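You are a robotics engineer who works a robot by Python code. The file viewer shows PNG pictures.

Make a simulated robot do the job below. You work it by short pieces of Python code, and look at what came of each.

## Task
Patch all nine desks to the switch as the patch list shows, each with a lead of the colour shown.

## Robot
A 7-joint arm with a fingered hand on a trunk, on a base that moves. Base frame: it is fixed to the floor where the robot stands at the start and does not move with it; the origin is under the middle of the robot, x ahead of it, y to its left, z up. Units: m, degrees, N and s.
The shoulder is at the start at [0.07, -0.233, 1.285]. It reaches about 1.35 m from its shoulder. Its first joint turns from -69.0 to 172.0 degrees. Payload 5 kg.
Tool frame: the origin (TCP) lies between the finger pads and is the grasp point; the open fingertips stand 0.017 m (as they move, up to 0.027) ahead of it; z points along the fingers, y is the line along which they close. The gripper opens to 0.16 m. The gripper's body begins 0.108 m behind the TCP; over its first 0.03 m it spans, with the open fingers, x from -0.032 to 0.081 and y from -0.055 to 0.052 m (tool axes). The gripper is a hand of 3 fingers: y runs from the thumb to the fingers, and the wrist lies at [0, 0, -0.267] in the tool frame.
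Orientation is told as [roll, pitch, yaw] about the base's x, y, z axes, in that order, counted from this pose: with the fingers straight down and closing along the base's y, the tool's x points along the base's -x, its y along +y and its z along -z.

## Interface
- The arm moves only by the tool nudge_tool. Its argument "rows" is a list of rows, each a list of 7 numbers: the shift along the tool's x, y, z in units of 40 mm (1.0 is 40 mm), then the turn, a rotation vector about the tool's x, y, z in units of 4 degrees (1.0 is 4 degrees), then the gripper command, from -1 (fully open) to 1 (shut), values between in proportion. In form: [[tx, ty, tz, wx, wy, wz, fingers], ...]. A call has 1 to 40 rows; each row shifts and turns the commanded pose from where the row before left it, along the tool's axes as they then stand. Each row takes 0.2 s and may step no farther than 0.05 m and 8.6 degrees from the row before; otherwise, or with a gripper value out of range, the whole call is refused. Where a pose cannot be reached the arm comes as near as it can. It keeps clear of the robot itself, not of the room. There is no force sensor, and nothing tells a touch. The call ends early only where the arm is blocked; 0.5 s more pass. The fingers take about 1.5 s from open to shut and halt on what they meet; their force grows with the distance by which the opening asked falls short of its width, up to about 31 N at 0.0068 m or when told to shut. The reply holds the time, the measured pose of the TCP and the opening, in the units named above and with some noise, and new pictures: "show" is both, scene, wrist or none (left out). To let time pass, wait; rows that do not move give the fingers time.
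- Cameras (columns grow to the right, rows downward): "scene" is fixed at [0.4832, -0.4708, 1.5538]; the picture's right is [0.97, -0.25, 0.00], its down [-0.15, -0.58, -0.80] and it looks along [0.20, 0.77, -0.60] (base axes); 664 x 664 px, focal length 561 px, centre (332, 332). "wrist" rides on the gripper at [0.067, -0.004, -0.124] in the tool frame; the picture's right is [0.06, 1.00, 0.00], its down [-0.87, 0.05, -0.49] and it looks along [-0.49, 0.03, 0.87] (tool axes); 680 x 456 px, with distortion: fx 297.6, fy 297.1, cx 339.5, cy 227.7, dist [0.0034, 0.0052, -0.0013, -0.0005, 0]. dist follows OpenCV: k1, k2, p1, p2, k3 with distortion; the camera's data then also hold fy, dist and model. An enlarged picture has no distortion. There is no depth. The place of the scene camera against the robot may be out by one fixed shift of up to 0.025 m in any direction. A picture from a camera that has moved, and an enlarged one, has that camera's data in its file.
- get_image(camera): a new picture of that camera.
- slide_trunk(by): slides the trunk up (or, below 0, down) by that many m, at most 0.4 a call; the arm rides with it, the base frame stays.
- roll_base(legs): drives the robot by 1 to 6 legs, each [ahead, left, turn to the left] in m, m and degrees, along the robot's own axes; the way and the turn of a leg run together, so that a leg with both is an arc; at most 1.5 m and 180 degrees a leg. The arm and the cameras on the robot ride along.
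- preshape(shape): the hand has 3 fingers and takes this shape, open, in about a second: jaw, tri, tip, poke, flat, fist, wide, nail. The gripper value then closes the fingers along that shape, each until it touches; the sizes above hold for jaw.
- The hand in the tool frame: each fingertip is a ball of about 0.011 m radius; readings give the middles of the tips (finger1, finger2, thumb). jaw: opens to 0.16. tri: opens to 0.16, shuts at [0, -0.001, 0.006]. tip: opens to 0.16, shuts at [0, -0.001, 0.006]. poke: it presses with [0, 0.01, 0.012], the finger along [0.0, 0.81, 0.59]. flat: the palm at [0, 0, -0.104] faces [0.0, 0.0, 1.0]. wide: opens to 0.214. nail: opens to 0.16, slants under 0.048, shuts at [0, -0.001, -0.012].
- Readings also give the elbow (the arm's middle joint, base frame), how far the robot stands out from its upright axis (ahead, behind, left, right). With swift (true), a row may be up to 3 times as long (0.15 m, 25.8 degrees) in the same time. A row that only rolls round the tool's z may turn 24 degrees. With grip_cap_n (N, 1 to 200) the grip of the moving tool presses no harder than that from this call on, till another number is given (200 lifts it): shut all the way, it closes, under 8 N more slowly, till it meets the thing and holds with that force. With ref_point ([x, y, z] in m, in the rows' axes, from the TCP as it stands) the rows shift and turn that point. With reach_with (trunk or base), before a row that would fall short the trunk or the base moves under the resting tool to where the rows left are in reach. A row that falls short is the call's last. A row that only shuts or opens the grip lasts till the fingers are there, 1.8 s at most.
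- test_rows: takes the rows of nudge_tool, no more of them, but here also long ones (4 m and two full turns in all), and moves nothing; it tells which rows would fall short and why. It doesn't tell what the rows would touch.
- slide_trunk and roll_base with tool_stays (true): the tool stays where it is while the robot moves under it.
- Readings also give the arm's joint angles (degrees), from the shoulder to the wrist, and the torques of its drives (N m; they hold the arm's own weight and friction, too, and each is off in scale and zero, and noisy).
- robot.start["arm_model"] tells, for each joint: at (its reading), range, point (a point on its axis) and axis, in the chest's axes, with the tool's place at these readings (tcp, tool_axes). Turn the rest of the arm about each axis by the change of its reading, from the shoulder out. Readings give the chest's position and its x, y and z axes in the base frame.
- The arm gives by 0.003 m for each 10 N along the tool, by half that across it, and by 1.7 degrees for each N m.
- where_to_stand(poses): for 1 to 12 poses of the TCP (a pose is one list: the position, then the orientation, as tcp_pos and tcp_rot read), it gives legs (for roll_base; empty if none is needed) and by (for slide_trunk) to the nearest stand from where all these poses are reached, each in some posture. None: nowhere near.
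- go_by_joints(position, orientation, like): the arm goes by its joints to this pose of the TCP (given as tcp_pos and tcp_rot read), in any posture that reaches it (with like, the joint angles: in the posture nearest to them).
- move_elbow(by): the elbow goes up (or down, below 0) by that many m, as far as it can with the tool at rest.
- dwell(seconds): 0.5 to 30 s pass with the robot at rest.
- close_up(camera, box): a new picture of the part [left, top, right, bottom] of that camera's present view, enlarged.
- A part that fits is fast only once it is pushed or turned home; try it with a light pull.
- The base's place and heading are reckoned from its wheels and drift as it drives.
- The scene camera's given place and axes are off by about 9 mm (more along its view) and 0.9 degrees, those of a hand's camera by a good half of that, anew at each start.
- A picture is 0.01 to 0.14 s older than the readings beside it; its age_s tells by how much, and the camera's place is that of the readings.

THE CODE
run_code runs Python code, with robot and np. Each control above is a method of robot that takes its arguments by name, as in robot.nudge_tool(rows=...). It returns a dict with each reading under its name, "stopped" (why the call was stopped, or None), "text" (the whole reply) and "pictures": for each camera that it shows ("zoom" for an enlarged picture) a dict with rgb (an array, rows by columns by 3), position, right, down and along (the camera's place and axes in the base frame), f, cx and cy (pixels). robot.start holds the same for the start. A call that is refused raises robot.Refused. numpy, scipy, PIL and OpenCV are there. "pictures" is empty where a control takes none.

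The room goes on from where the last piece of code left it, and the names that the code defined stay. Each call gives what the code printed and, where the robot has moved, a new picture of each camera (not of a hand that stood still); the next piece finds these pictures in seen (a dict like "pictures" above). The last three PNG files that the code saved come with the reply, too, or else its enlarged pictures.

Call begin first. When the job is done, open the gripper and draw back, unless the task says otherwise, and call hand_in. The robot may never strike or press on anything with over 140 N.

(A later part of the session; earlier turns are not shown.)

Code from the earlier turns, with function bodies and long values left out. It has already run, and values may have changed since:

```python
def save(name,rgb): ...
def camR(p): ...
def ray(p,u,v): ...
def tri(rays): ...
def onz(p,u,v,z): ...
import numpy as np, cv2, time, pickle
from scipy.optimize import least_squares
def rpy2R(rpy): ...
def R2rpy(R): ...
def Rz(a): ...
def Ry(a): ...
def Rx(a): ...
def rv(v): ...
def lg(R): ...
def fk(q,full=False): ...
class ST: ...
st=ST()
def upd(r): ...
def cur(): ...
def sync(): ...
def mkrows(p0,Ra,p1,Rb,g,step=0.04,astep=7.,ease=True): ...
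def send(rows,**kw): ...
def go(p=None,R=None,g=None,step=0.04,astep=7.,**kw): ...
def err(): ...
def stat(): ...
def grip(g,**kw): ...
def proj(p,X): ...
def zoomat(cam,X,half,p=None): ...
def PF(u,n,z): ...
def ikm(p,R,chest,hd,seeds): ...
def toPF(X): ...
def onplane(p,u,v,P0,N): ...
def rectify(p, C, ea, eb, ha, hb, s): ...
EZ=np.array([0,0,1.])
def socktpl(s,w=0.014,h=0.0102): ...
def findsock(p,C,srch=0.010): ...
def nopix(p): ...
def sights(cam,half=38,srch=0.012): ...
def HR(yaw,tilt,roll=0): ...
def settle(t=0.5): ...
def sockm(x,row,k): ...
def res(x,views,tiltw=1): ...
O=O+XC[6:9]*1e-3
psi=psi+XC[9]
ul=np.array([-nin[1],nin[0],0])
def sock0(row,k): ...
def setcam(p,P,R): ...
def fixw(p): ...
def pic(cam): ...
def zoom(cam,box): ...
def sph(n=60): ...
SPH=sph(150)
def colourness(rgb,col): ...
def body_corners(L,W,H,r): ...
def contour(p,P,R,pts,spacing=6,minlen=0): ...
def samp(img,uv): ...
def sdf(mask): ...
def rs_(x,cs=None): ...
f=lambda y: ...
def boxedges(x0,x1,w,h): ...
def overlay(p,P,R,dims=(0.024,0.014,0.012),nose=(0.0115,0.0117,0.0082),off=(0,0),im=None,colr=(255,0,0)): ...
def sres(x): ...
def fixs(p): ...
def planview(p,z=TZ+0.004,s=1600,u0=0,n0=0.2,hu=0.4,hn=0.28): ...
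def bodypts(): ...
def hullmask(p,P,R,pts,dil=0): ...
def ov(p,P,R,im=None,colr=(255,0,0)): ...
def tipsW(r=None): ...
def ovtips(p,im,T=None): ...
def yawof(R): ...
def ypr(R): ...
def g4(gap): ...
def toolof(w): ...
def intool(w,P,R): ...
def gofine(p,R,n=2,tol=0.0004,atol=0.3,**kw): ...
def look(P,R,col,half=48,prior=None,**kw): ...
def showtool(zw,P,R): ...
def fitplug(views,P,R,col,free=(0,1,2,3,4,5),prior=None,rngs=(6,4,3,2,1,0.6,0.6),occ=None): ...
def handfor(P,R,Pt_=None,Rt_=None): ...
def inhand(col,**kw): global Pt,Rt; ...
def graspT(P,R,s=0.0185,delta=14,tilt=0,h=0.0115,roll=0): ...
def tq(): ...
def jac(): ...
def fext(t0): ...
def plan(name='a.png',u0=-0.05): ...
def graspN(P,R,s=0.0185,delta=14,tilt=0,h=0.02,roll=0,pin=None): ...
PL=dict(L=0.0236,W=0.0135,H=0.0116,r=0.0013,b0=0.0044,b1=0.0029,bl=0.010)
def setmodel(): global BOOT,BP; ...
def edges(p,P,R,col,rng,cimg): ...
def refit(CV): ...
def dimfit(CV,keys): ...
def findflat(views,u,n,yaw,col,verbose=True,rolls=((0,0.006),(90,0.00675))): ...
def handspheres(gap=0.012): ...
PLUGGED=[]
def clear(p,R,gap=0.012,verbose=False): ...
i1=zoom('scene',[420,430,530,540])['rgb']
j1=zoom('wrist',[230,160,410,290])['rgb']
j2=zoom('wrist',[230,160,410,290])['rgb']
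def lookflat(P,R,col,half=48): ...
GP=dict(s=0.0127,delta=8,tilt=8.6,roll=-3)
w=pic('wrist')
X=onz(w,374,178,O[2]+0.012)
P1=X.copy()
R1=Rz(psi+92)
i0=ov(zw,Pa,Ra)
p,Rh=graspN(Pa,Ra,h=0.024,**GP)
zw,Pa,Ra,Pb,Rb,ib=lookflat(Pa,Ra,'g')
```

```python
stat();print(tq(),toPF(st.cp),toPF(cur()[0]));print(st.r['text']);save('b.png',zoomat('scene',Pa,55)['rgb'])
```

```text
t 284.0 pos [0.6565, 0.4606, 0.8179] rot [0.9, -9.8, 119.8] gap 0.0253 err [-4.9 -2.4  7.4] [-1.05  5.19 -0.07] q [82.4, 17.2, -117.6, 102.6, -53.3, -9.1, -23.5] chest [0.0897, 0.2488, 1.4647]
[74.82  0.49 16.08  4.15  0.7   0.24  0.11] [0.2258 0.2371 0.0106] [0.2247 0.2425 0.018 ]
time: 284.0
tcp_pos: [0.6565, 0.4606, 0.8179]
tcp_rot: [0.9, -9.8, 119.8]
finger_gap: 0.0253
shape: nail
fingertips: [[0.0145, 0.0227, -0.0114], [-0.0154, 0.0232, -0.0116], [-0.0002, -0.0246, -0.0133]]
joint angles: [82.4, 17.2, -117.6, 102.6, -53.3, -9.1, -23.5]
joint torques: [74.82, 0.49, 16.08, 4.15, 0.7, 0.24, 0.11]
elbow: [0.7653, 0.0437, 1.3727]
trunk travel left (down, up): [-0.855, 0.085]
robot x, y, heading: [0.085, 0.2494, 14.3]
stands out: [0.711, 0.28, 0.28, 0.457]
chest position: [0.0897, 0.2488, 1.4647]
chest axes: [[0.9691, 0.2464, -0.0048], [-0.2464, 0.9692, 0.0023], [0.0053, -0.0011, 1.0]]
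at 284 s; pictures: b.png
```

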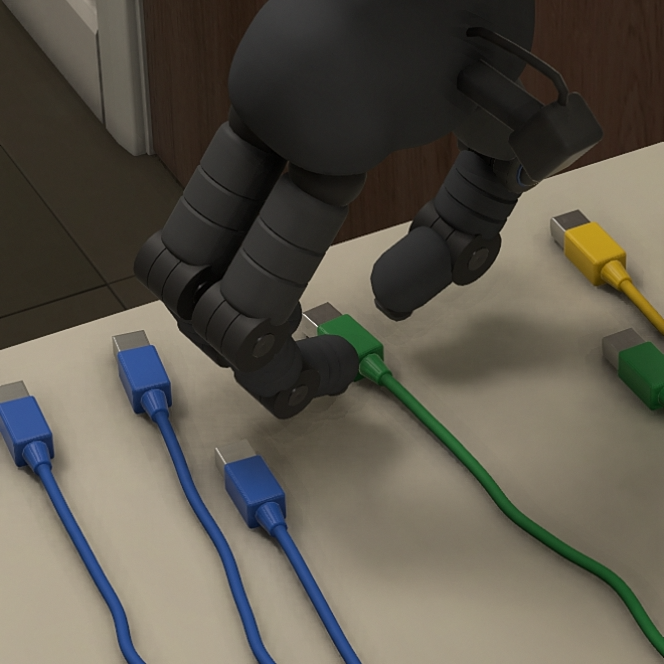

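```python
def send(rows,**kw):
    for i in range(0,len(rows),40):
        r=upd(robot.nudge_tool(rows=rows[i:i+40],**kw))
        extra=[l for l in r['text'].split('\n') if l.split(':')[0] not in KEYS]
        if extra: print('NOTE',extra)
        if r['stopped']:
            print('STOPPED:',r['stopped']); sync(); raise RuntimeError('stopped: '+r['text'])
    return r
KEYS=set(l.split(':')[0] for l in st.r['text'].split('\n'))
def go(p=None,R=None,g=None,step=0.04,astep=7.,**kw):
    p0,Ra=cur()
    if p is None: p=p0
    if R is None: R=Ra
    if g is not None: st.g=g
    p=np.array(p,float)
    r=send(mkrows(p0,Ra,p,R,st.g,step,astep),**kw); st.cp=p.copy(); st.cR=R.copy()
    e=err()
    if np.linalg.norm(e[0])>5 or np.linalg.norm(e[1])>1.5: print('WARN pose error',e[0].round(1),e[1].round(1))
    return r
def rel(d,step=0.01,w=None,**kw):
    p0,Ra=cur();d=np.array(d,float);Rb=Ra if w is None else rv(np.radians(w))@Ra
    r=send(mkrows(p0,Ra,p0+d,Rb,st.g,step,4),**kw);st.cp=st.cp+d
    if w is not None: st.cR=rv(np.radians(w))@st.cR
    return r
p,Rh=graspN(Pa,Ra,h=0.024,**GP);go(p,Rh,step=0.008);settle();stat()
zw,Pa,Ra,Pb,Rb,ib=lookflat(Pa,Ra,'g');print(showtool(zw,Pb,Rb),((tipsW()[:,2]-O[2])*1e3).round(1))
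Pm=(Pa+Pb)/2
p,Rh=graspN(Pm,Rb,h=0.0185+toPF(Pm)[2]-0.006,**GP);go(p,Rh,step=0.004);settle();stat();t0=tq()
zw,Pa,Ra,Pb,Rb,ib=lookflat(Pa,Ra,'g');print(showtool(zw,Pb,Rb),((tipsW()[:,2]-O[2])*1e3).round(1));Pt,Rt=intool(zw,Pb,Rb)
ims=[zw['rgb']]
grip(1,grip_cap_n=5);settle(2);print(st.r['fingertips'],(tq()-t0).round(1)[:4]);zw,Pm,Rm,inf=inhand('g');ims.append(zw['rgb'])
rel([0,0,0.012],step=0.004);settle();print(st.r['fingertips']);zw,Pm,Rm,inf=inhand('g');ims.append(zw['rgb'])
settle(6);print(st.r['fingertips']);zw,Pm,Rm,inf=inhand('g');ims.append(ov(zw,Pm,Rm))
save('a.png',np.vstack([np.hstack(ims[:2]),np.hstack(ims[2:])]));zs=zoomat('scene',Pm,55);save('b.png',zs['rgb'])
```

```text
NOTE ["joints allow a turn about the tool's z of: [200.0, -160.0]"]
t 285.3 pos [0.6627, 0.4629, 0.8109] rot [-4.3, -8.5, 120.1] gap 0.0253 err [0.5 1.2 0.4] [ 0.41  0.09 -0.1 ] q [82.0, 17.3, -118.5, 104.4, -51.9, -15.9, -22.9] chest [0.0896, 0.2488, 1.4647]
flat [243.4 241.2   6. ] 97.1 {'n': [113], 'inl': 80, 'med': 0.077} | freez [241.6 240.9   8. ] {'n': [113], 'inl': 111, 'med': 0.033}
(array([-16.6,  -0.1,   5.8]), array([-7.2,  9.1,  3.1])) [18.4 23.  26. ]
NOTE ["joints allow a turn about the tool's z of: [210.0, -160.0]"]
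t 286.6 pos [0.6626, 0.4607, 0.8039] rot [-4.3, -7.8, 120.6] gap 0.0253 err [ 0.9 -1.2 -2.1] [-0.19 -0.26  0.1 ] q [81.8, 16.8, -118.8, 103.9, -52.2, -16.1, -23.3] chest [0.0896, 0.2489, 1.4647]
flat [241.9 242.1   6. ] 97.7 {'n': [112], 'inl': 65, 'med': 0.112} | freez [239.8 241.7   8.3] {'n': [113], 'inl': 111, 'med': 0.04}
(array([-17.8,  -1. ,   0.5]), array([-7.8,  8.5,  3.1])) [11.6 15.8 19. ]
NOTE ["joints allow a turn about the tool's z of: [210.0, -160.0]"]
[[0.0147, 0.0118, -0.0105], [-0.0148, 0.0125, -0.0108], [-0.0004, -0.0176, -0.0131]] [-1.7 -0.  -0.6 -0.3]
inhand 0.0037 [-17.4  -3.    0.9] [-7.8  9.3  2.8] PF [240.8 238.1   8.2] [97.3  0.8 -0.2] {'n': [62], 'inl': 57, 'med': 0.022}
NOTE ["joints allow a turn about the tool's z of: [200.0, -160.0]"]
[[0.0151, 0.0102, -0.0106], [-0.0148, 0.0125, -0.0108], [-0.0004, -0.0176, -0.0131]]
inhand 0.0031 [-18.6  -2.2   3.2] [-4.4  8.5  0.2] PF [243.4 240.4  17.8] [100.7   0.2  -3.4] {'n': [60], 'inl': 55, 'med': 0.029}
[[0.0151, 0.0102, -0.0106], [-0.0148, 0.0125, -0.0108], [-0.0004, -0.0176, -0.0131]]
inhand 0.0032 [-19.   -2.2   3.4] [-4.4  7.1  0.8] PF [243.8 240.5  17.5] [100.8  -1.2  -2.7] {'n': [60], 'inl': 51, 'med': 0.026}
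at 298 s; pictures: scene, wrist, a.png, b.png
```

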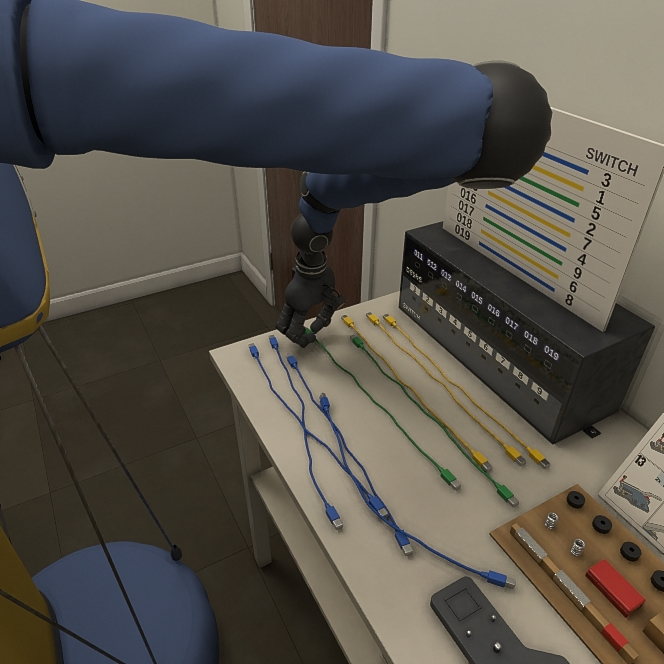

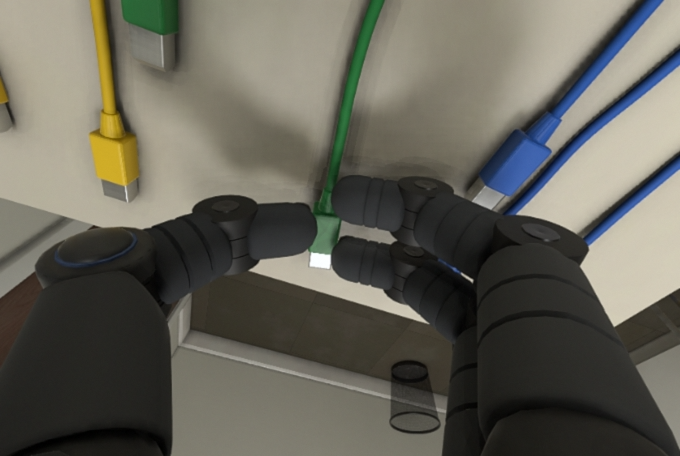

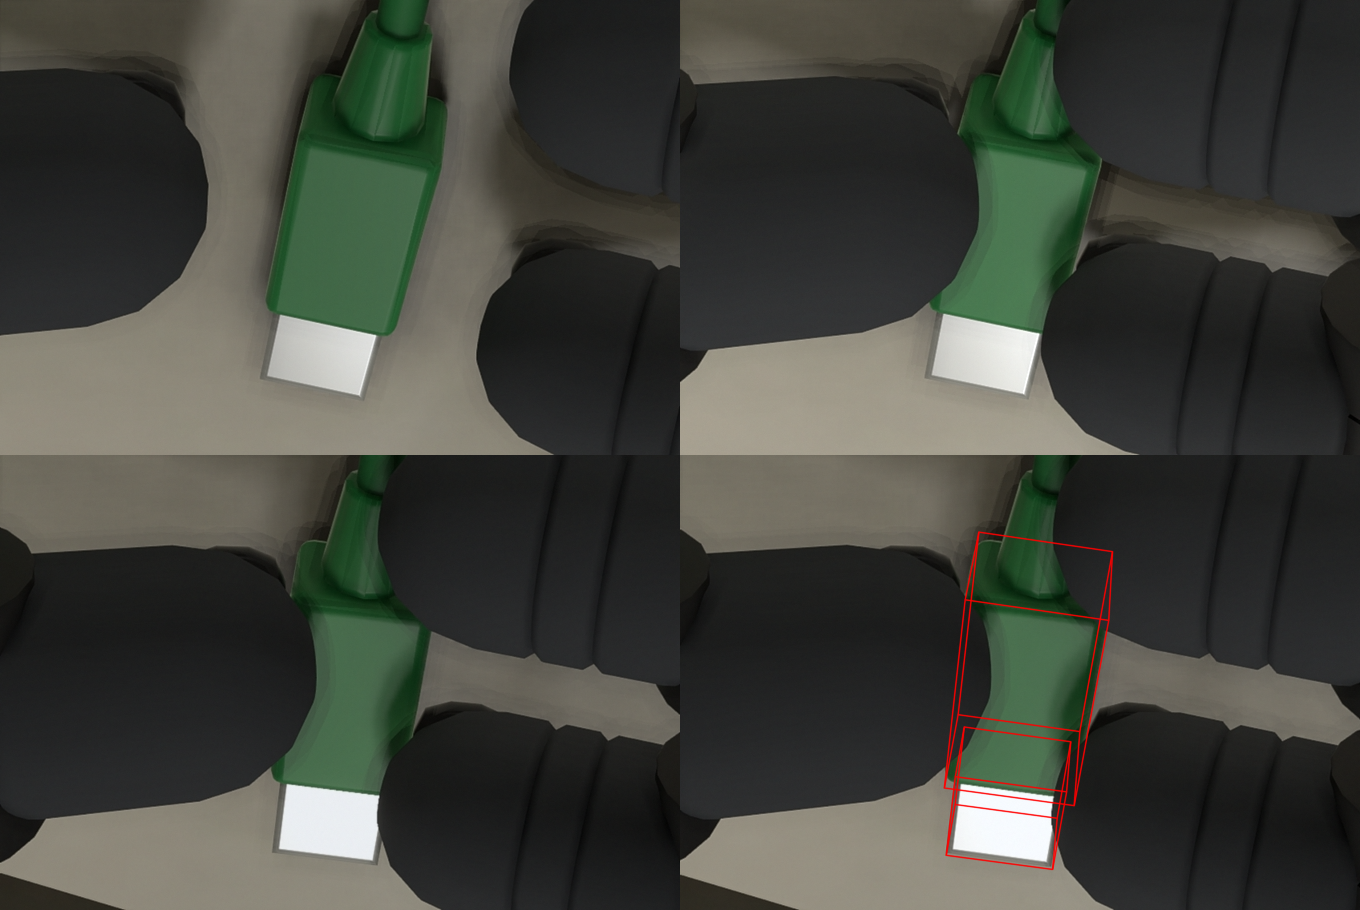

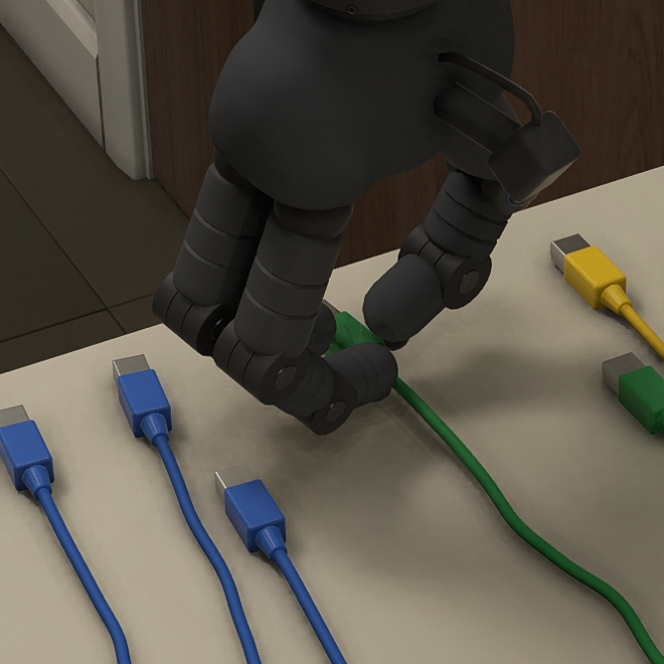

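```python
KEYS.add("joints allow a turn about the tool's z of")
def grid(ims,n=2):
    ims=list(ims)
    while len(ims)%n: ims.append(np.zeros_like(ims[0]))
    h=min(i.shape[0] for i in ims);w=min(i.shape[1] for i in ims);ims=[i[:h,:w] for i in ims]
    return np.vstack([np.hstack(ims[i:i+n]) for i in range(0,len(ims),n)])
ims=[];wi=[]
for u,n,z,y in [(0.21,0.2,0.04,80),(0.16,0.14,0.06,45),(0.09,0.09,0.06,15),(0.02,0.06,0.06,0)]:
    go(*handfor(PF(u,n,z),Rz(psi+y)),step=0.012,astep=5);settle();zw,Pm,Rm,inf=inhand('g');wi.append(zw['rgb']);print(st.r['fingertips'])
    ims.append(zoom('scene',[230,260,580,610])['rgb'])
    if inf['inl']<30: break
save('a.png',grid(ims));save('c.png',grid(wi))
```

```text
inhand 0.0032 [-19.   -2.2   3.5] [-4.2  8.3  0.5] PF [209.5 200.5  40.9] [80.3  1.  -0. ] {'n': [59], 'inl': 53, 'med': 0.029}
[[0.0151, 0.0102, -0.0106], [-0.0148, 0.0125, -0.0108], [-0.0004, -0.0176, -0.0131]]
inhand 0.0032 [-19.4  -2.2   3.2] [-4.6  5.6 -2.1] PF [158.4 142.   60.4] [44.9 -2.6 -2.4] {'n': [61], 'inl': 55, 'med': 0.036}
[[0.0151, 0.0102, -0.0106], [-0.0148, 0.0125, -0.0108], [-0.0004, -0.0176, -0.0131]]
inhand 0.0032 [-19.8  -2.1   3.6] [-4.3  3.6 -2.4] PF [91.4 90.7 62.9] [15.4 -2.2 -0.3] {'n': [62], 'inl': 51, 'med': 0.026}
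[[0.0151, 0.0102, -0.0106], [-0.0148, 0.0125, -0.0108], [-0.0004, -0.0176, -0.0131]]
inhand 0.0032 [-20.5  -2.9   3.2] [-5.7  1.9  4.6] PF [20.7 62.7 62.7] [-1.7 -1.9  7.2] {'n': [62], 'inl': 54, 'med': 0.032}
[[0.0151, 0.0081, -0.0131], [-0.0156, 0.0127, -0.0117], [0.0, -0.0169, -0.0121]]
at 307 s; pictures: scene, wrist, a.png, c.png
```

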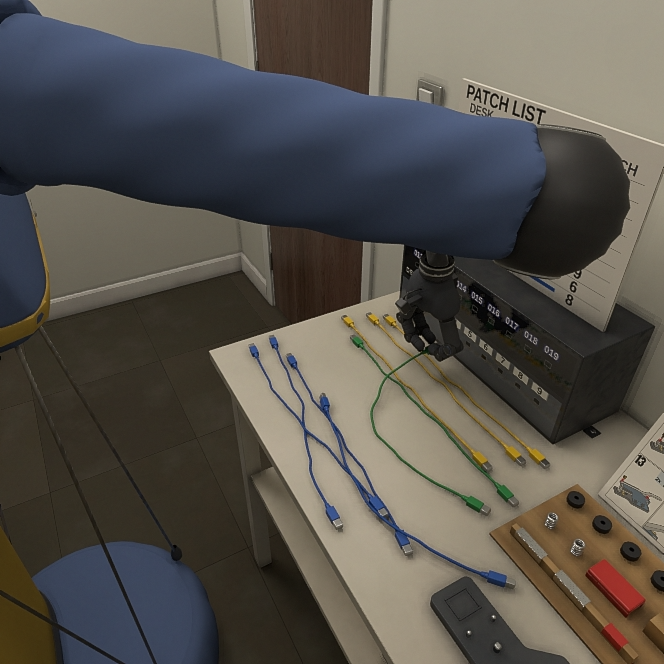

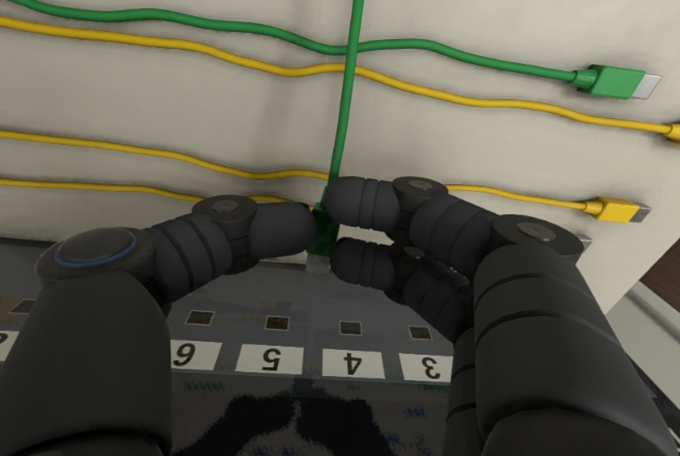

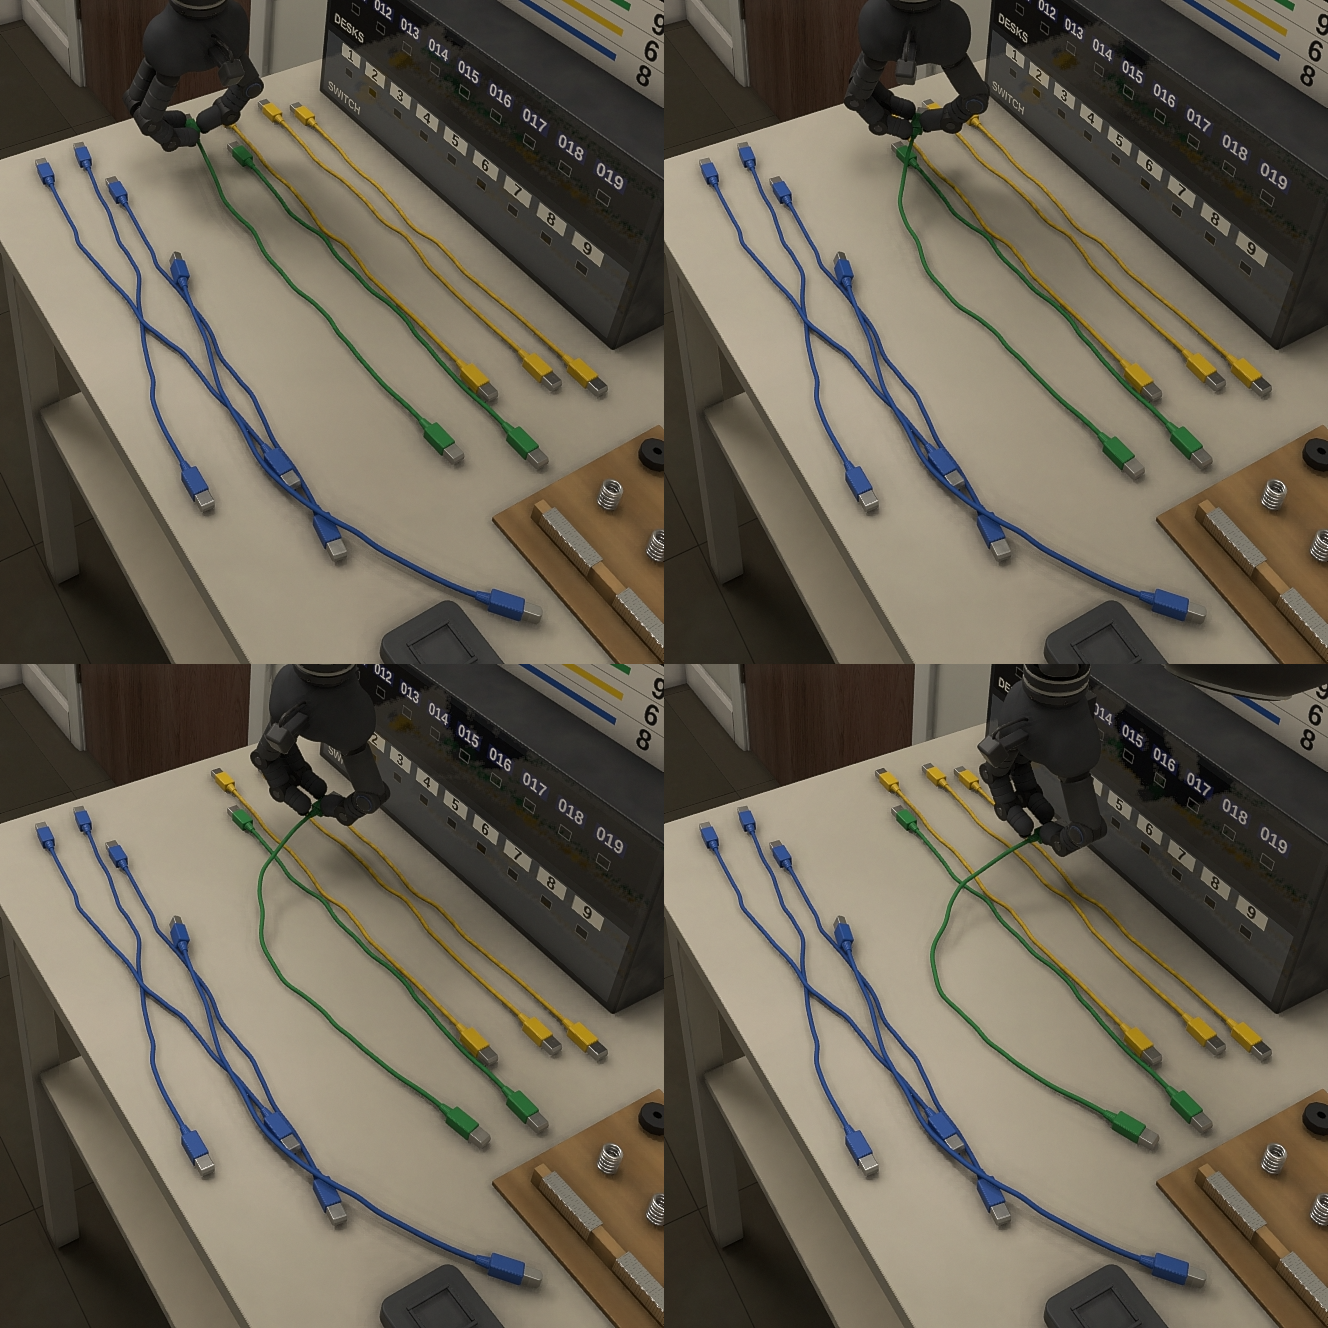

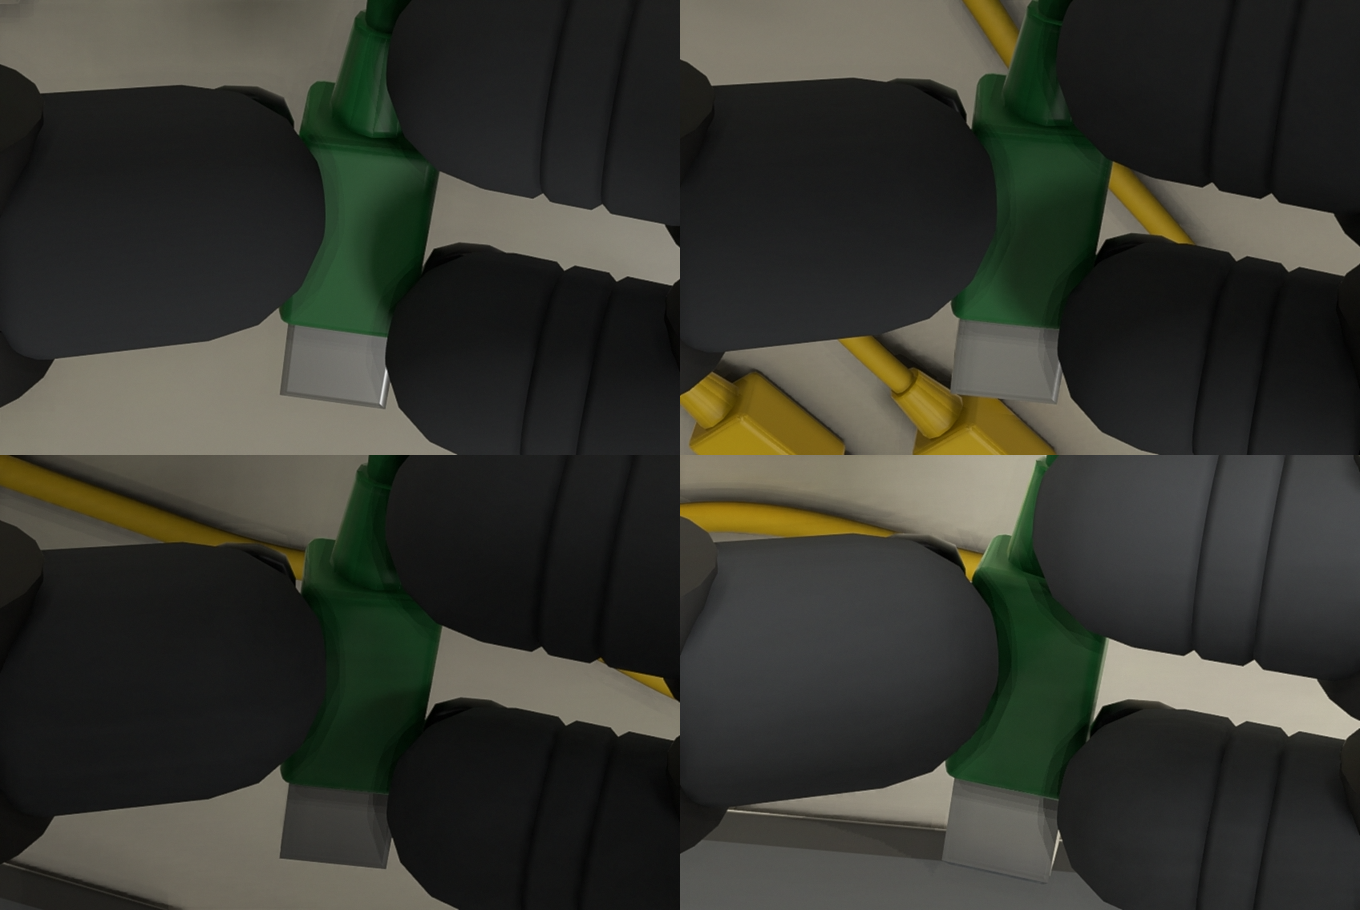

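```python
go(*handfor(PF(0.09,0.10,0.06),Rz(psi+15)),step=0.012,astep=5)
go(*handfor(PF(0.16,0.16,0.05),Rz(psi+50)),step=0.012,astep=5)
go(*handfor(PF(0.2,0.215,0.025),Rz(psi+78)),step=0.012,astep=5)
zw,Pm,Rm,inf=inhand('g')
p,R=handfor(PF(0.2,0.215,0.0085),Rz(psi+78));print(clear(p,R))
go(p,R,step=0.005);settle();grip(g4(0.026));rel([0,0,0.02]);settle()
zw,Pa,Ra,Pb,Rb,ib=lookflat(PF(0.2,0.215,0.006),Rz(psi+78),'g',60);save('a.png',ov(zw,Pb,Rb))
```

```text
inhand 0.0024 [-19.8  -2.3   2.4] [-5.8  2.2 -1. ] PF [199.  218.   27.3] [78.   0.1 -5.3] {'n': [58], 'inl': 50, 'med': 0.02}
{'table': (9.4, 15), 'panel': (136.9, 43), 'list': (208.6, 52)}
flat [199.7 217.3   6. ] 80.4 {'n': [118], 'inl': 85, 'med': 0.088} | freez [198.  217.3   8.7] {'n': [118], 'inl': 116, 'med': 0.035}
at 318 s; pictures: scene, wrist, a.png
```

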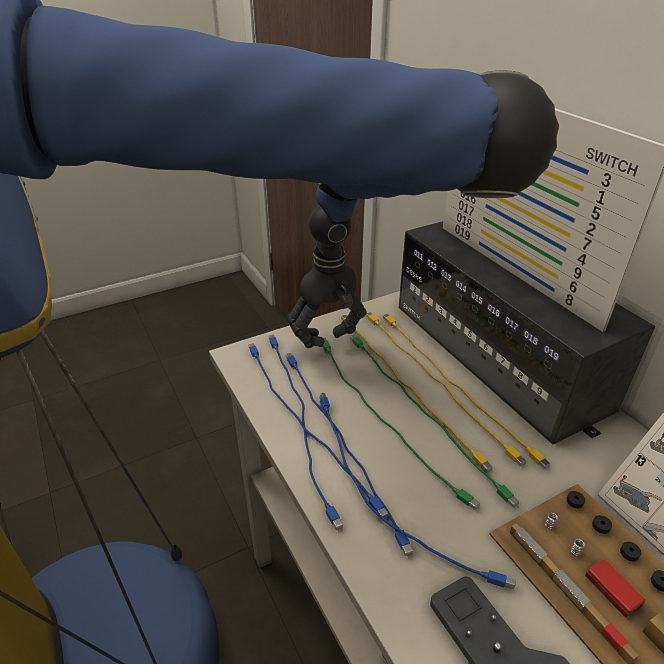

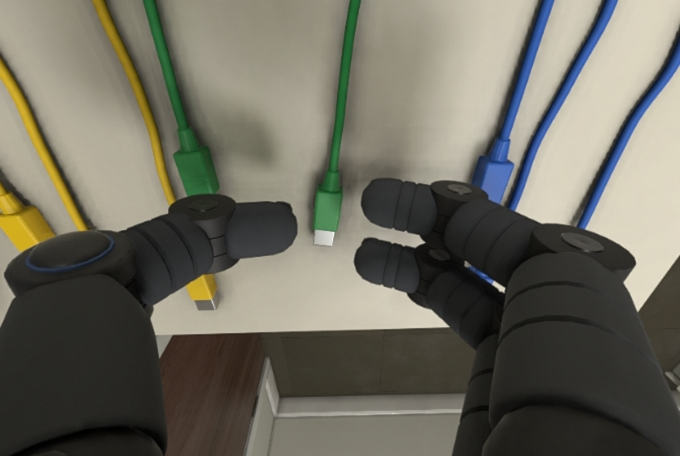

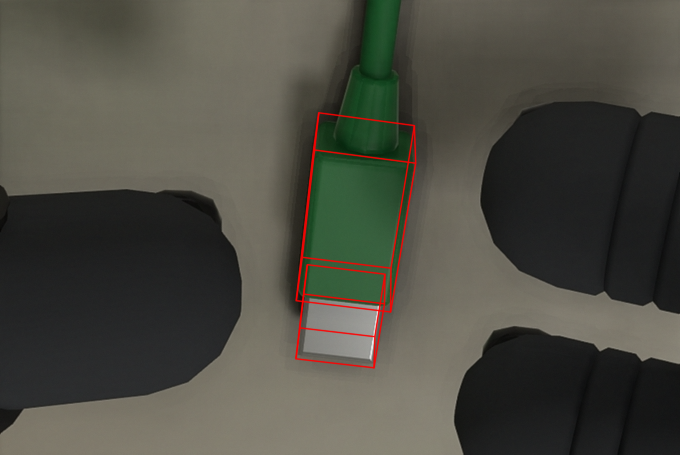

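```python
for k in PL: PL[k]*=1.015
setmodel();ZF=0.00615
GP=dict(s=0.0182,delta=18,tilt=11,roll=-3)
def approach(P,R,col,gp=None,h=0.019,gap=0.026,first=True):
    gp=gp or GP
    P=P.copy();P[2]=O[2]+ZF;R=Rz(psi+yawof(R))
    for hh,half in ([(0.038,60)] if first else [])+[(0.025,48)]:
        p,Rh=graspN(P,R,h=hh,**gp);c=clear(p,Rh,gap)
        assert min(v[0] for k,v in c.items())>1,c
        go(p,Rh,g=g4(gap),step=0.012);settle()
        zw,Pa,Ra,Pb,Rb,ib=lookflat(P,R,col,half)
        assert ib['inl']>50,'poor fit'
        P,R=Pa,Ra
    Pm=0.3*Pa+0.7*Pb
    p,Rh=graspN(Pm,Rb,h=h+toPF(Pm)[2]-ZF,**gp);go(p,Rh,step=0.003);settle()
    for i in range(2):
        zw,Pa,Ra,Pb,Rb,ib=lookflat(Pa,Ra,col);Pm=0.3*Pa+0.7*Pb
        p,Rh=graspN(Pm,Rb,h=h+toPF(Pm)[2]-ZF,**gp);d=p-toolof(zw)[0];dl=Rb.T@d*1e3;print(' off (along,lat,up)',dl.round(1))
        if i==1 or (abs(dl[0])<1.2 and abs(dl[1])<2 and abs(dl[2])<1.0): break
        rel(d*0.9,step=0.003);settle()
    return zw,Pb,Rb
def closelift(zw,P,R,col,cap=5,lift=0.012):
    global Pt,Rt
    Pt,Rt=intool(zw,P,R);ims=[ov(zw,P,R)]
    grip(1,grip_cap_n=cap);settle(1.5);print(st.r['fingertips']);zw,Pm,Rm,inf=inhand(col);ims.append(zw['rgb'])
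    rel([0,0,lift],step=0.004);settle();print(st.r['fingertips']);zw,Pm,Rm,inf=inhand(col);ims.append(zw['rgb'])
    return ims,inf
zw,P,R=approach(Pa,Ra,'g');ims,inf=closelift(zw,P,R,'g')
for u,n,z,y in [(0.15,0.15,0.05,45),(0.07,0.08,0.06,10),(0.0,0.05,0.06,0)]:
    if inf['inl']<30: break
    go(*handfor(PF(u,n,z),Rz(psi+y)),step=0.012,astep=5);settle();zw,Pm,Rm,inf=inhand('g');ims.append(zw['rgb']);print(st.r['fingertips'])
save('a.png',grid(ims));print(clear(*handfor(PF(0,0,0.06),Rz(psi)),0.005))
```

```text
flat [200.5 217.4   6.1] 80.4 {'n': [117], 'inl': 89, 'med': 0.043} | freez [201.7 217.5   4.7] {'n': [117], 'inl': 95, 'med': 0.062}
flat [199.8 217.6   6.1] 80.3 {'n': [115], 'inl': 86, 'med': 0.04} | freez [200.8 217.7   5.1] {'n': [115], 'inl': 82, 'med': 0.053}
flat [199.  215.6   6.1] 80.2 {'n': [113], 'inl': 85, 'med': 0.044} | freez [200.7 215.7   4.5] {'n': [113], 'inl': 82, 'med': 0.051}
 off (along,lat,up) [ 1.6 -3.9 -1.3]
flat [198.1 216.3   6.1] 80.0 {'n': [108], 'inl': 87, 'med': 0.054} | freez [199.2 216.3   5. ] {'n': [114], 'inl': 97, 'med': 0.042}
 off (along,lat,up) [-0.6 -0.5  0.4]
[[0.0154, 0.0081, -0.0106], [-0.0156, 0.0129, -0.0103], [0.0009, -0.017, -0.0126]]
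inhand 0.0031 [-23.4  -1.6   3. ] [-1.  12.4  3. ] PF [200.1 219.6   5.4] [96.6  2.7 -2.9] {'n': [62], 'inl': 55, 'med': 0.028}
[[0.0148, 0.008, -0.0098], [-0.0156, 0.0129, -0.0103], [-0.0005, -0.0176, -0.0137]]
inhand 0.003 [-23.7  -1.6   5.2] [-1.4 13.4 -6.8] PF [202.  219.2  15.6] [ 96.2   3.6 -12.8] {'n': [56], 'inl': 49, 'med': 0.053}
inhand 0.003 [-25.3  -1.1   7.7] [ 6.  14.7 -2. ] PF [152.7 152.   47.9] [52.4  0.3  3.6] {'n': [41], 'inl': 31, 'med': 0.051}
[[0.0148, 0.008, -0.0098], [-0.0156, 0.0129, -0.0103], [-0.0005, -0.0176, -0.0137]]
inhand 0.003 [-23.4  -0.7   4.7] [-0.2 14.1  4.3] PF [72.4 86.5 64. ] [ 4.1 -1.   8.1] {'n': [53], 'inl': 35, 'med': 0.093}
[[0.0148, 0.008, -0.0098], [-0.0156, 0.0129, -0.0103], [-0.0005, -0.0176, -0.0137]]
inhand 0.003 [-23.9  -2.3   5.6] [ -3.2  14.  -10.1] PF [ 0.3 51.3 60.4] [ -2.8  -0.1 -13.9] {'n': [55], 'inl': 51, 'med': 0.037}
[[0.0148, 0.008, -0.0098], [-0.0156, 0.0129, -0.0103], [-0.0005, -0.0176, -0.0137]]
{'table': (57.2, 15), 'panel': (3.3, 17), 'list': (55.6, 60)}
at 337 s; pictures: scene, wrist, a.png
```

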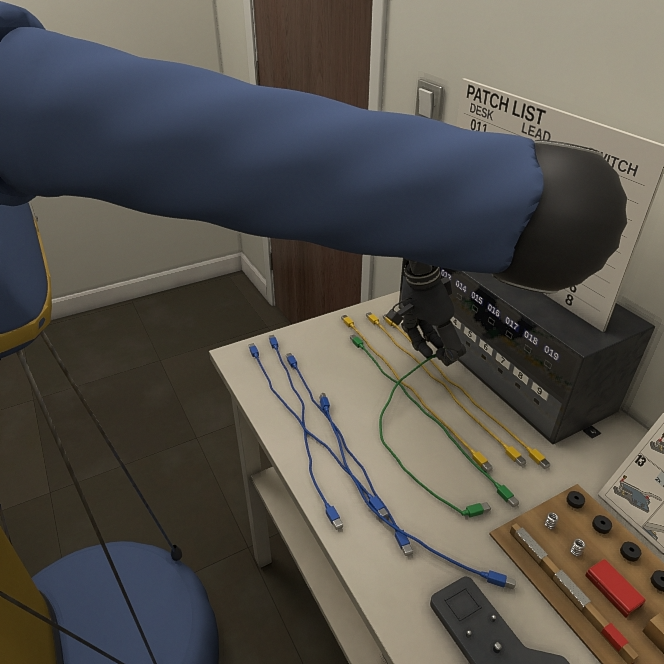

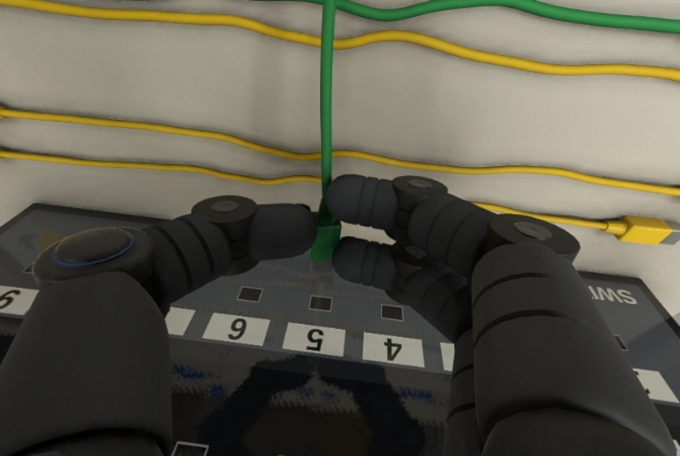

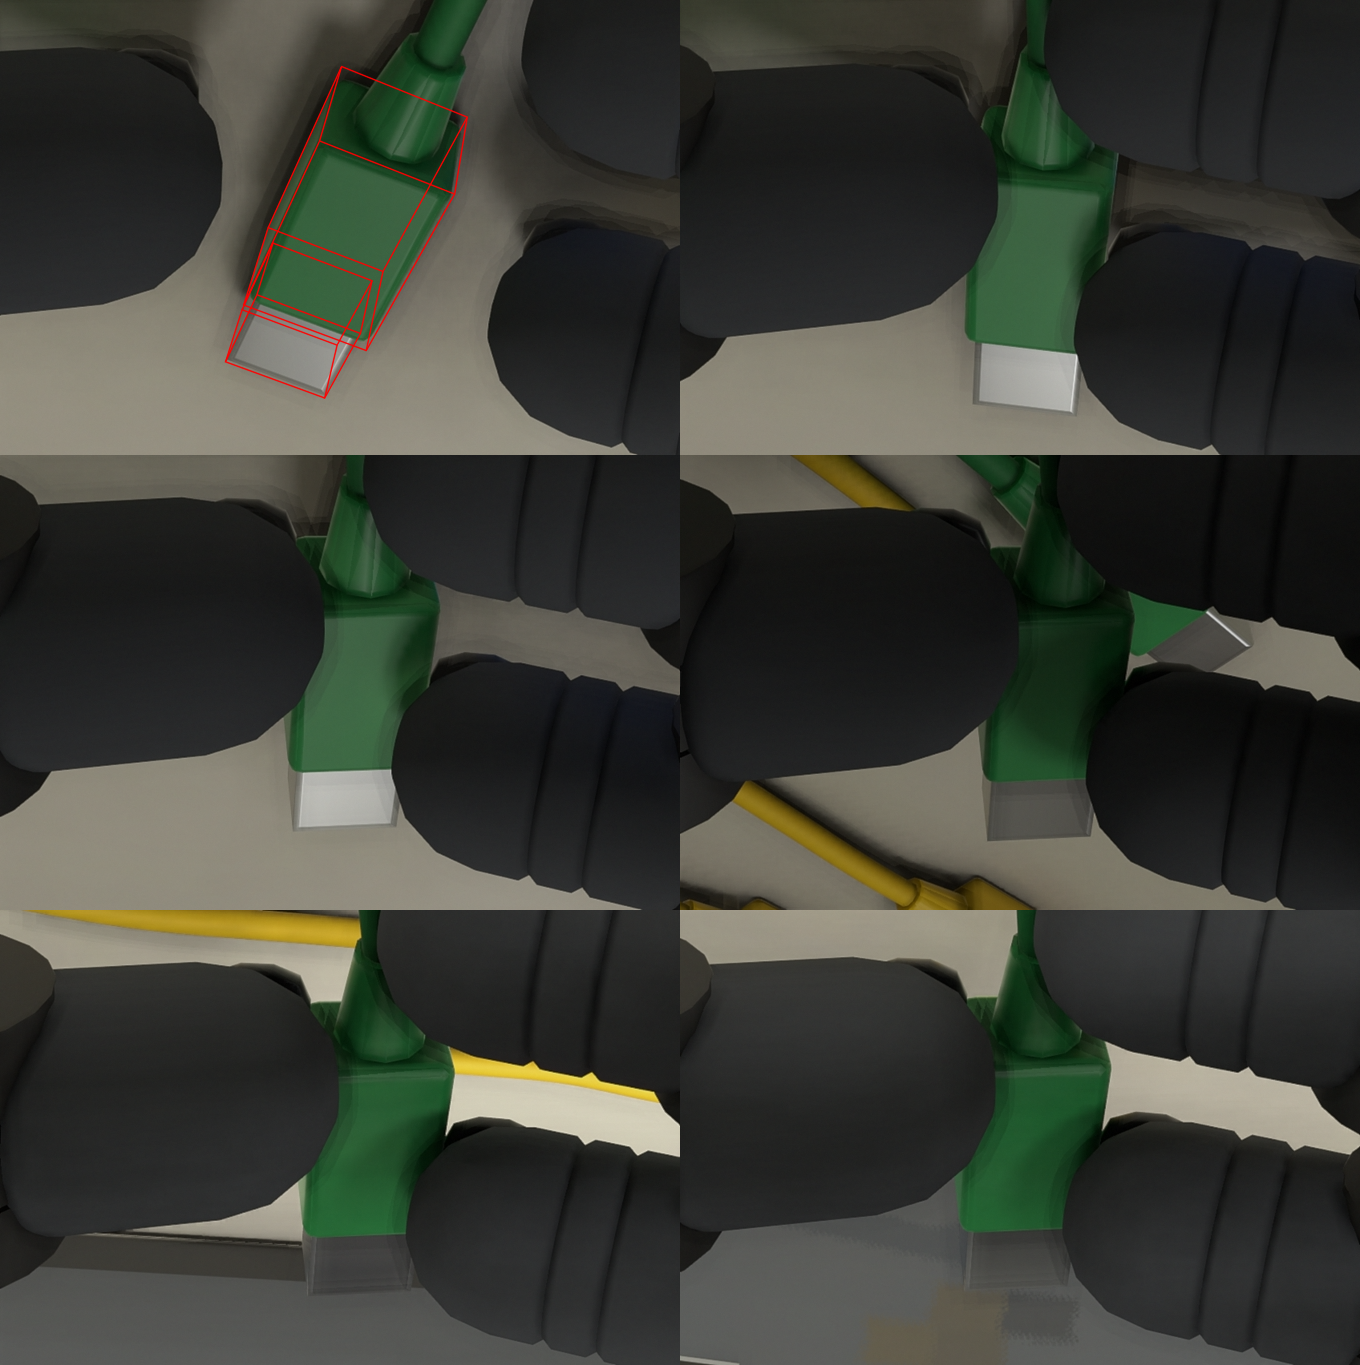

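```python
def fingermask(p,dil=0.0012):
    pt,Rt_=toolof(p);T=np.array(st.r['fingertips'])+[0,0.0012,0];m=np.zeros(p['rgb'].shape[:2],np.uint8)
    for t,rad,sg in zip(T,(0.010,0.010,0.0115),(1,1,-1)):
        pts=np.r_[t+(rad+dil)*SPH,t+[0,sg*0.028,-0.007]+(rad+dil)*SPH]
        m|=hullmask(p,pt,Rt_,pts)
    return m
def fitmulti(zw,P,R,col,mask=True,starts=((0,0,0),(0,0,9),(0,0,-9),(5,0,0),(-5,0,0),(0,6,0),(0,-6,0)),rngs=(3,2,1,0.6,0.4,0.3)):
    occ=[fingermask(zw)] if mask else None;out=[]
    for y,p_,r_ in starts:
        Rs=R@Rz(y)@Ry(p_)@Rx(r_);c=P-R[:,0]*0.01
        Pn,Rn,inf=fitplug([zw],c+Rs[:,0]*0.01,Rs,col,occ=occ,rngs=rngs,prior=[15,15,15,25,25,25]);out.append((inf['inl']-200*inf['med'],Pn,Rn,inf))
    out.sort(key=lambda o:-o[0]);return out
def locate(verbose=True,rows=(0,1),near=None):
    w=pic('wrist');H,W=w['rgb'].shape[:2];fm=fingermask(w,0.002);obs=[];zs=[]
    for row in rows:
        for k in range(1,10):
            if (row,k) in PLUGGED: continue
            C=sock0(row,k);u,v=proj(w,C)[0]
            if not(150<u<500 and 25<v<H-22) or fm[int(v),int(u)]: continue
            cs=np.array([C+ul*a+EZ*b for a in(-.013,.013) for b in(-.011,.011)]);zz=None
            for z in zs:
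                q=proj(z,cs)
                if (q>0).all() and (q[:,0]<680).all() and (q[:,1]<455).all(): zz=z
            if zz is None: zz=zoomat('wrist',C-0.03*ul,62,w);zs.append(zz)
            X,sc=findsock(zz,C,0.006)
            if sc>0.62: obs.append((C,X,sc,(row,k)))
    return solvecam(w,obs,verbose)
def solvecam(w,obs,verbose=True):
    P0=w['position'];piv=cur()[0]
    def T(x): dR=rv(np.radians(x[3:]));return dR,piv+x[:3]*1e-3-dR@piv
    def f(x):
        dR,dt=T(x);o=dR@P0+dt;out=[]
        for C,X,sc,_ in obs:
            d=dR@(X-P0);d/=np.linalg.norm(d);out+=list(np.cross(d,C-o)*1e3/0.08)
        return np.r_[out,x[:3]/2,x[3:]/0.4]
    o=least_squares(f,np.zeros(6),loss='soft_l1',f_scale=2)
    if verbose: print('locate',[b[3] for b in obs],o.x.round(2),'rms',round(float(np.sqrt(np.mean(o.fun[:-6]**2))*0.08),3) if obs else None)
    return T(o.x)+(len(obs),)
def corr(p,T): return setcam(p,T[0]@p['position']+T[1],T[0]@camR(p))
p,R=cur();zw=zoomat('wrist',p+R@Pt-0.008*(R@Rt)[:,0],42)
F=fitmulti(zw,p+R@Pt,R@Rt,'g')
for f in F: print(round(f[0],1),showtool(zw,f[1],f[2]),f[3])
T=locate()
im=ov(zw,F[0][1],F[0][2]);cs,_=cv2.findContours(fingermask(zw),cv2.RETR_LIST,cv2.CHAIN_APPROX_NONE);cv2.drawContours(im,cs,-1,(0,255,255),1)
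g=np.clip((zw['rgb'].astype(float)-30)*3,0,255).astype(np.uint8)
save('a.png',np.hstack([im,g]));save('b.png',zoomat('scene',F[0][1],55)['rgb'])
```

```text
40.0 (array([-24.8,  -2.4,   6.5]), array([ -3.4,  12.1, -11.7])) {'n': [44], 'inl': 44, 'med': 0.02}
40.0 (array([-24.6,  -2.4,   6.3]), array([ -3.4,  12.3, -11.5])) {'n': [43], 'inl': 43, 'med': 0.015}
40.0 (array([-24.8,  -2.4,   6.5]), array([ -3.4,  12. , -11.6])) {'n': [44], 'inl': 44, 'med': 0.02}
39.8 (array([-24.7,  -2.4,   6.4]), array([ -3.4,  12.3, -11.5])) {'n': [43], 'inl': 43, 'med': 0.016}
21.4 (array([-21.5,  -5.5,   2.3]), array([-10.7,  16.7, -18. ])) {'n': [41], 'inl': 34, 'med': 0.063}
14.0 (array([-21.5,  -5.5,   2.2]), array([-10.7,  16.7, -18.2])) {'n': [43], 'inl': 32, 'med': 0.09}
11.4 (array([-21.3,  -5.5,   2. ]), array([-10.6,  17.3, -17.5])) {'n': [44], 'inl': 32, 'med': 0.103}
locate [(0, 4), (0, 5), (0, 6)] [ 0.4  -0.6   1.41  0.1  -0.05 -0.01] rms 0.007
at 337 s; pictures: a.png, b.png
```

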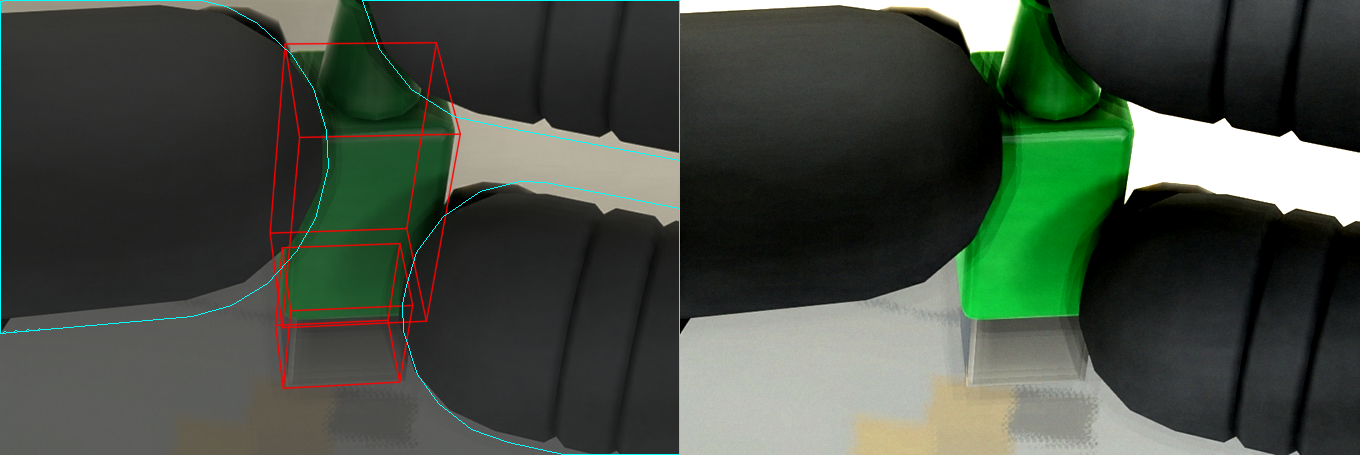

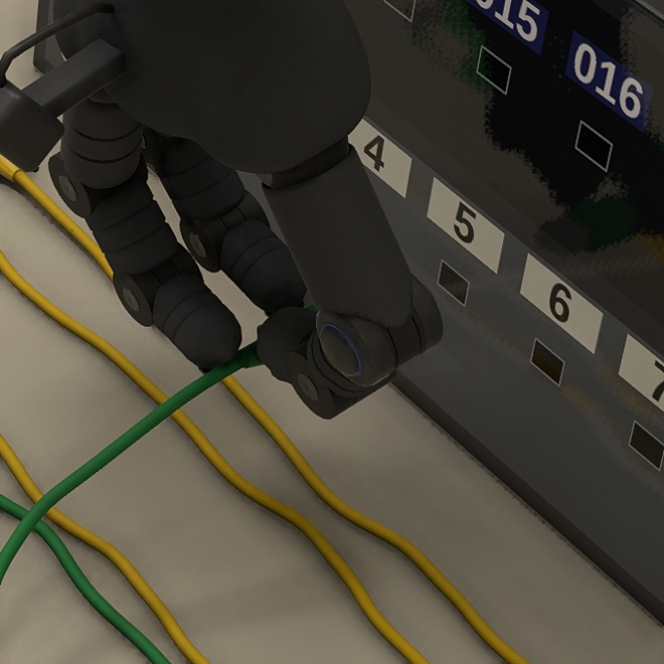

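```python
Pt,Rt=intool(zw,F[0][1],F[0][2])
def inhand2(col,verbose=True,half=42,**kw):
    global Pt,Rt
    p,R=cur();zw=zoomat('wrist',p+R@Pt-0.010*(R@Rt)[:,0],half);p,R=toolof(zw)
    F=fitmulti(zw,p+R@Pt,R@Rt,col,**kw);f=F[0]
    if f[3]['inl']>22: Pt,Rt=intool(zw,f[1],f[2])
    if verbose: print('inhand',*showtool(zw,f[1],f[2]),f[3],[round(a[0]) for a in F],st.r['fingertips'])
    return zw,f[1],f[2],f[3]
go(*handfor(PF(-0.01,0.085,0.065),Rz(psi-42)),step=0.012,astep=5);settle();print(clear(*cur()))
zw,Pm,Rm,inf=inhand2('g');T=locate();zc=corr(zw,T);Pc,Rc=T[0]@Pm+T[1],T[0]@Rm
zs=zoomat('scene',Pc,55)
print(toPF(Pc),ypr(Rc))
u,v=proj(zs,Pc)[0].astype(int);crop=lambda im:cv2.resize(im[v-100:v+100,u-100:u+100],(600,600),interpolation=cv2.INTER_CUBIC)
save('a.png',np.hstack([crop(zs['rgb']),crop(ov(zs,Pc,Rc))]));save('b.png',ov(zw,Pm,Rm))
```

```text
{'table': (61.2, 38), 'panel': (53.1, 26), 'list': (114.3, 26)}
inhand [-25.5  -1.9   7.4] [ -2.4  11.  -10.3] {'n': [49], 'inl': 45, 'med': 0.012} [43, 42, 42, 42, 42, 42, 41] [[0.0148, 0.008, -0.0098], [-0.0156, 0.0129, -0.0103], [-0.0005, -0.0176, -0.0137]]
locate [(0, 6), (0, 7), (0, 8), (0, 9)] [ 0.6  -1.03 -1.06  0.28  0.15  0.11] rms 0.011
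[-0.0092  0.0843  0.0649] [-40.8007  -1.058    1.698 ]
at 339 s; pictures: scene, wrist, a.png, b.png
```

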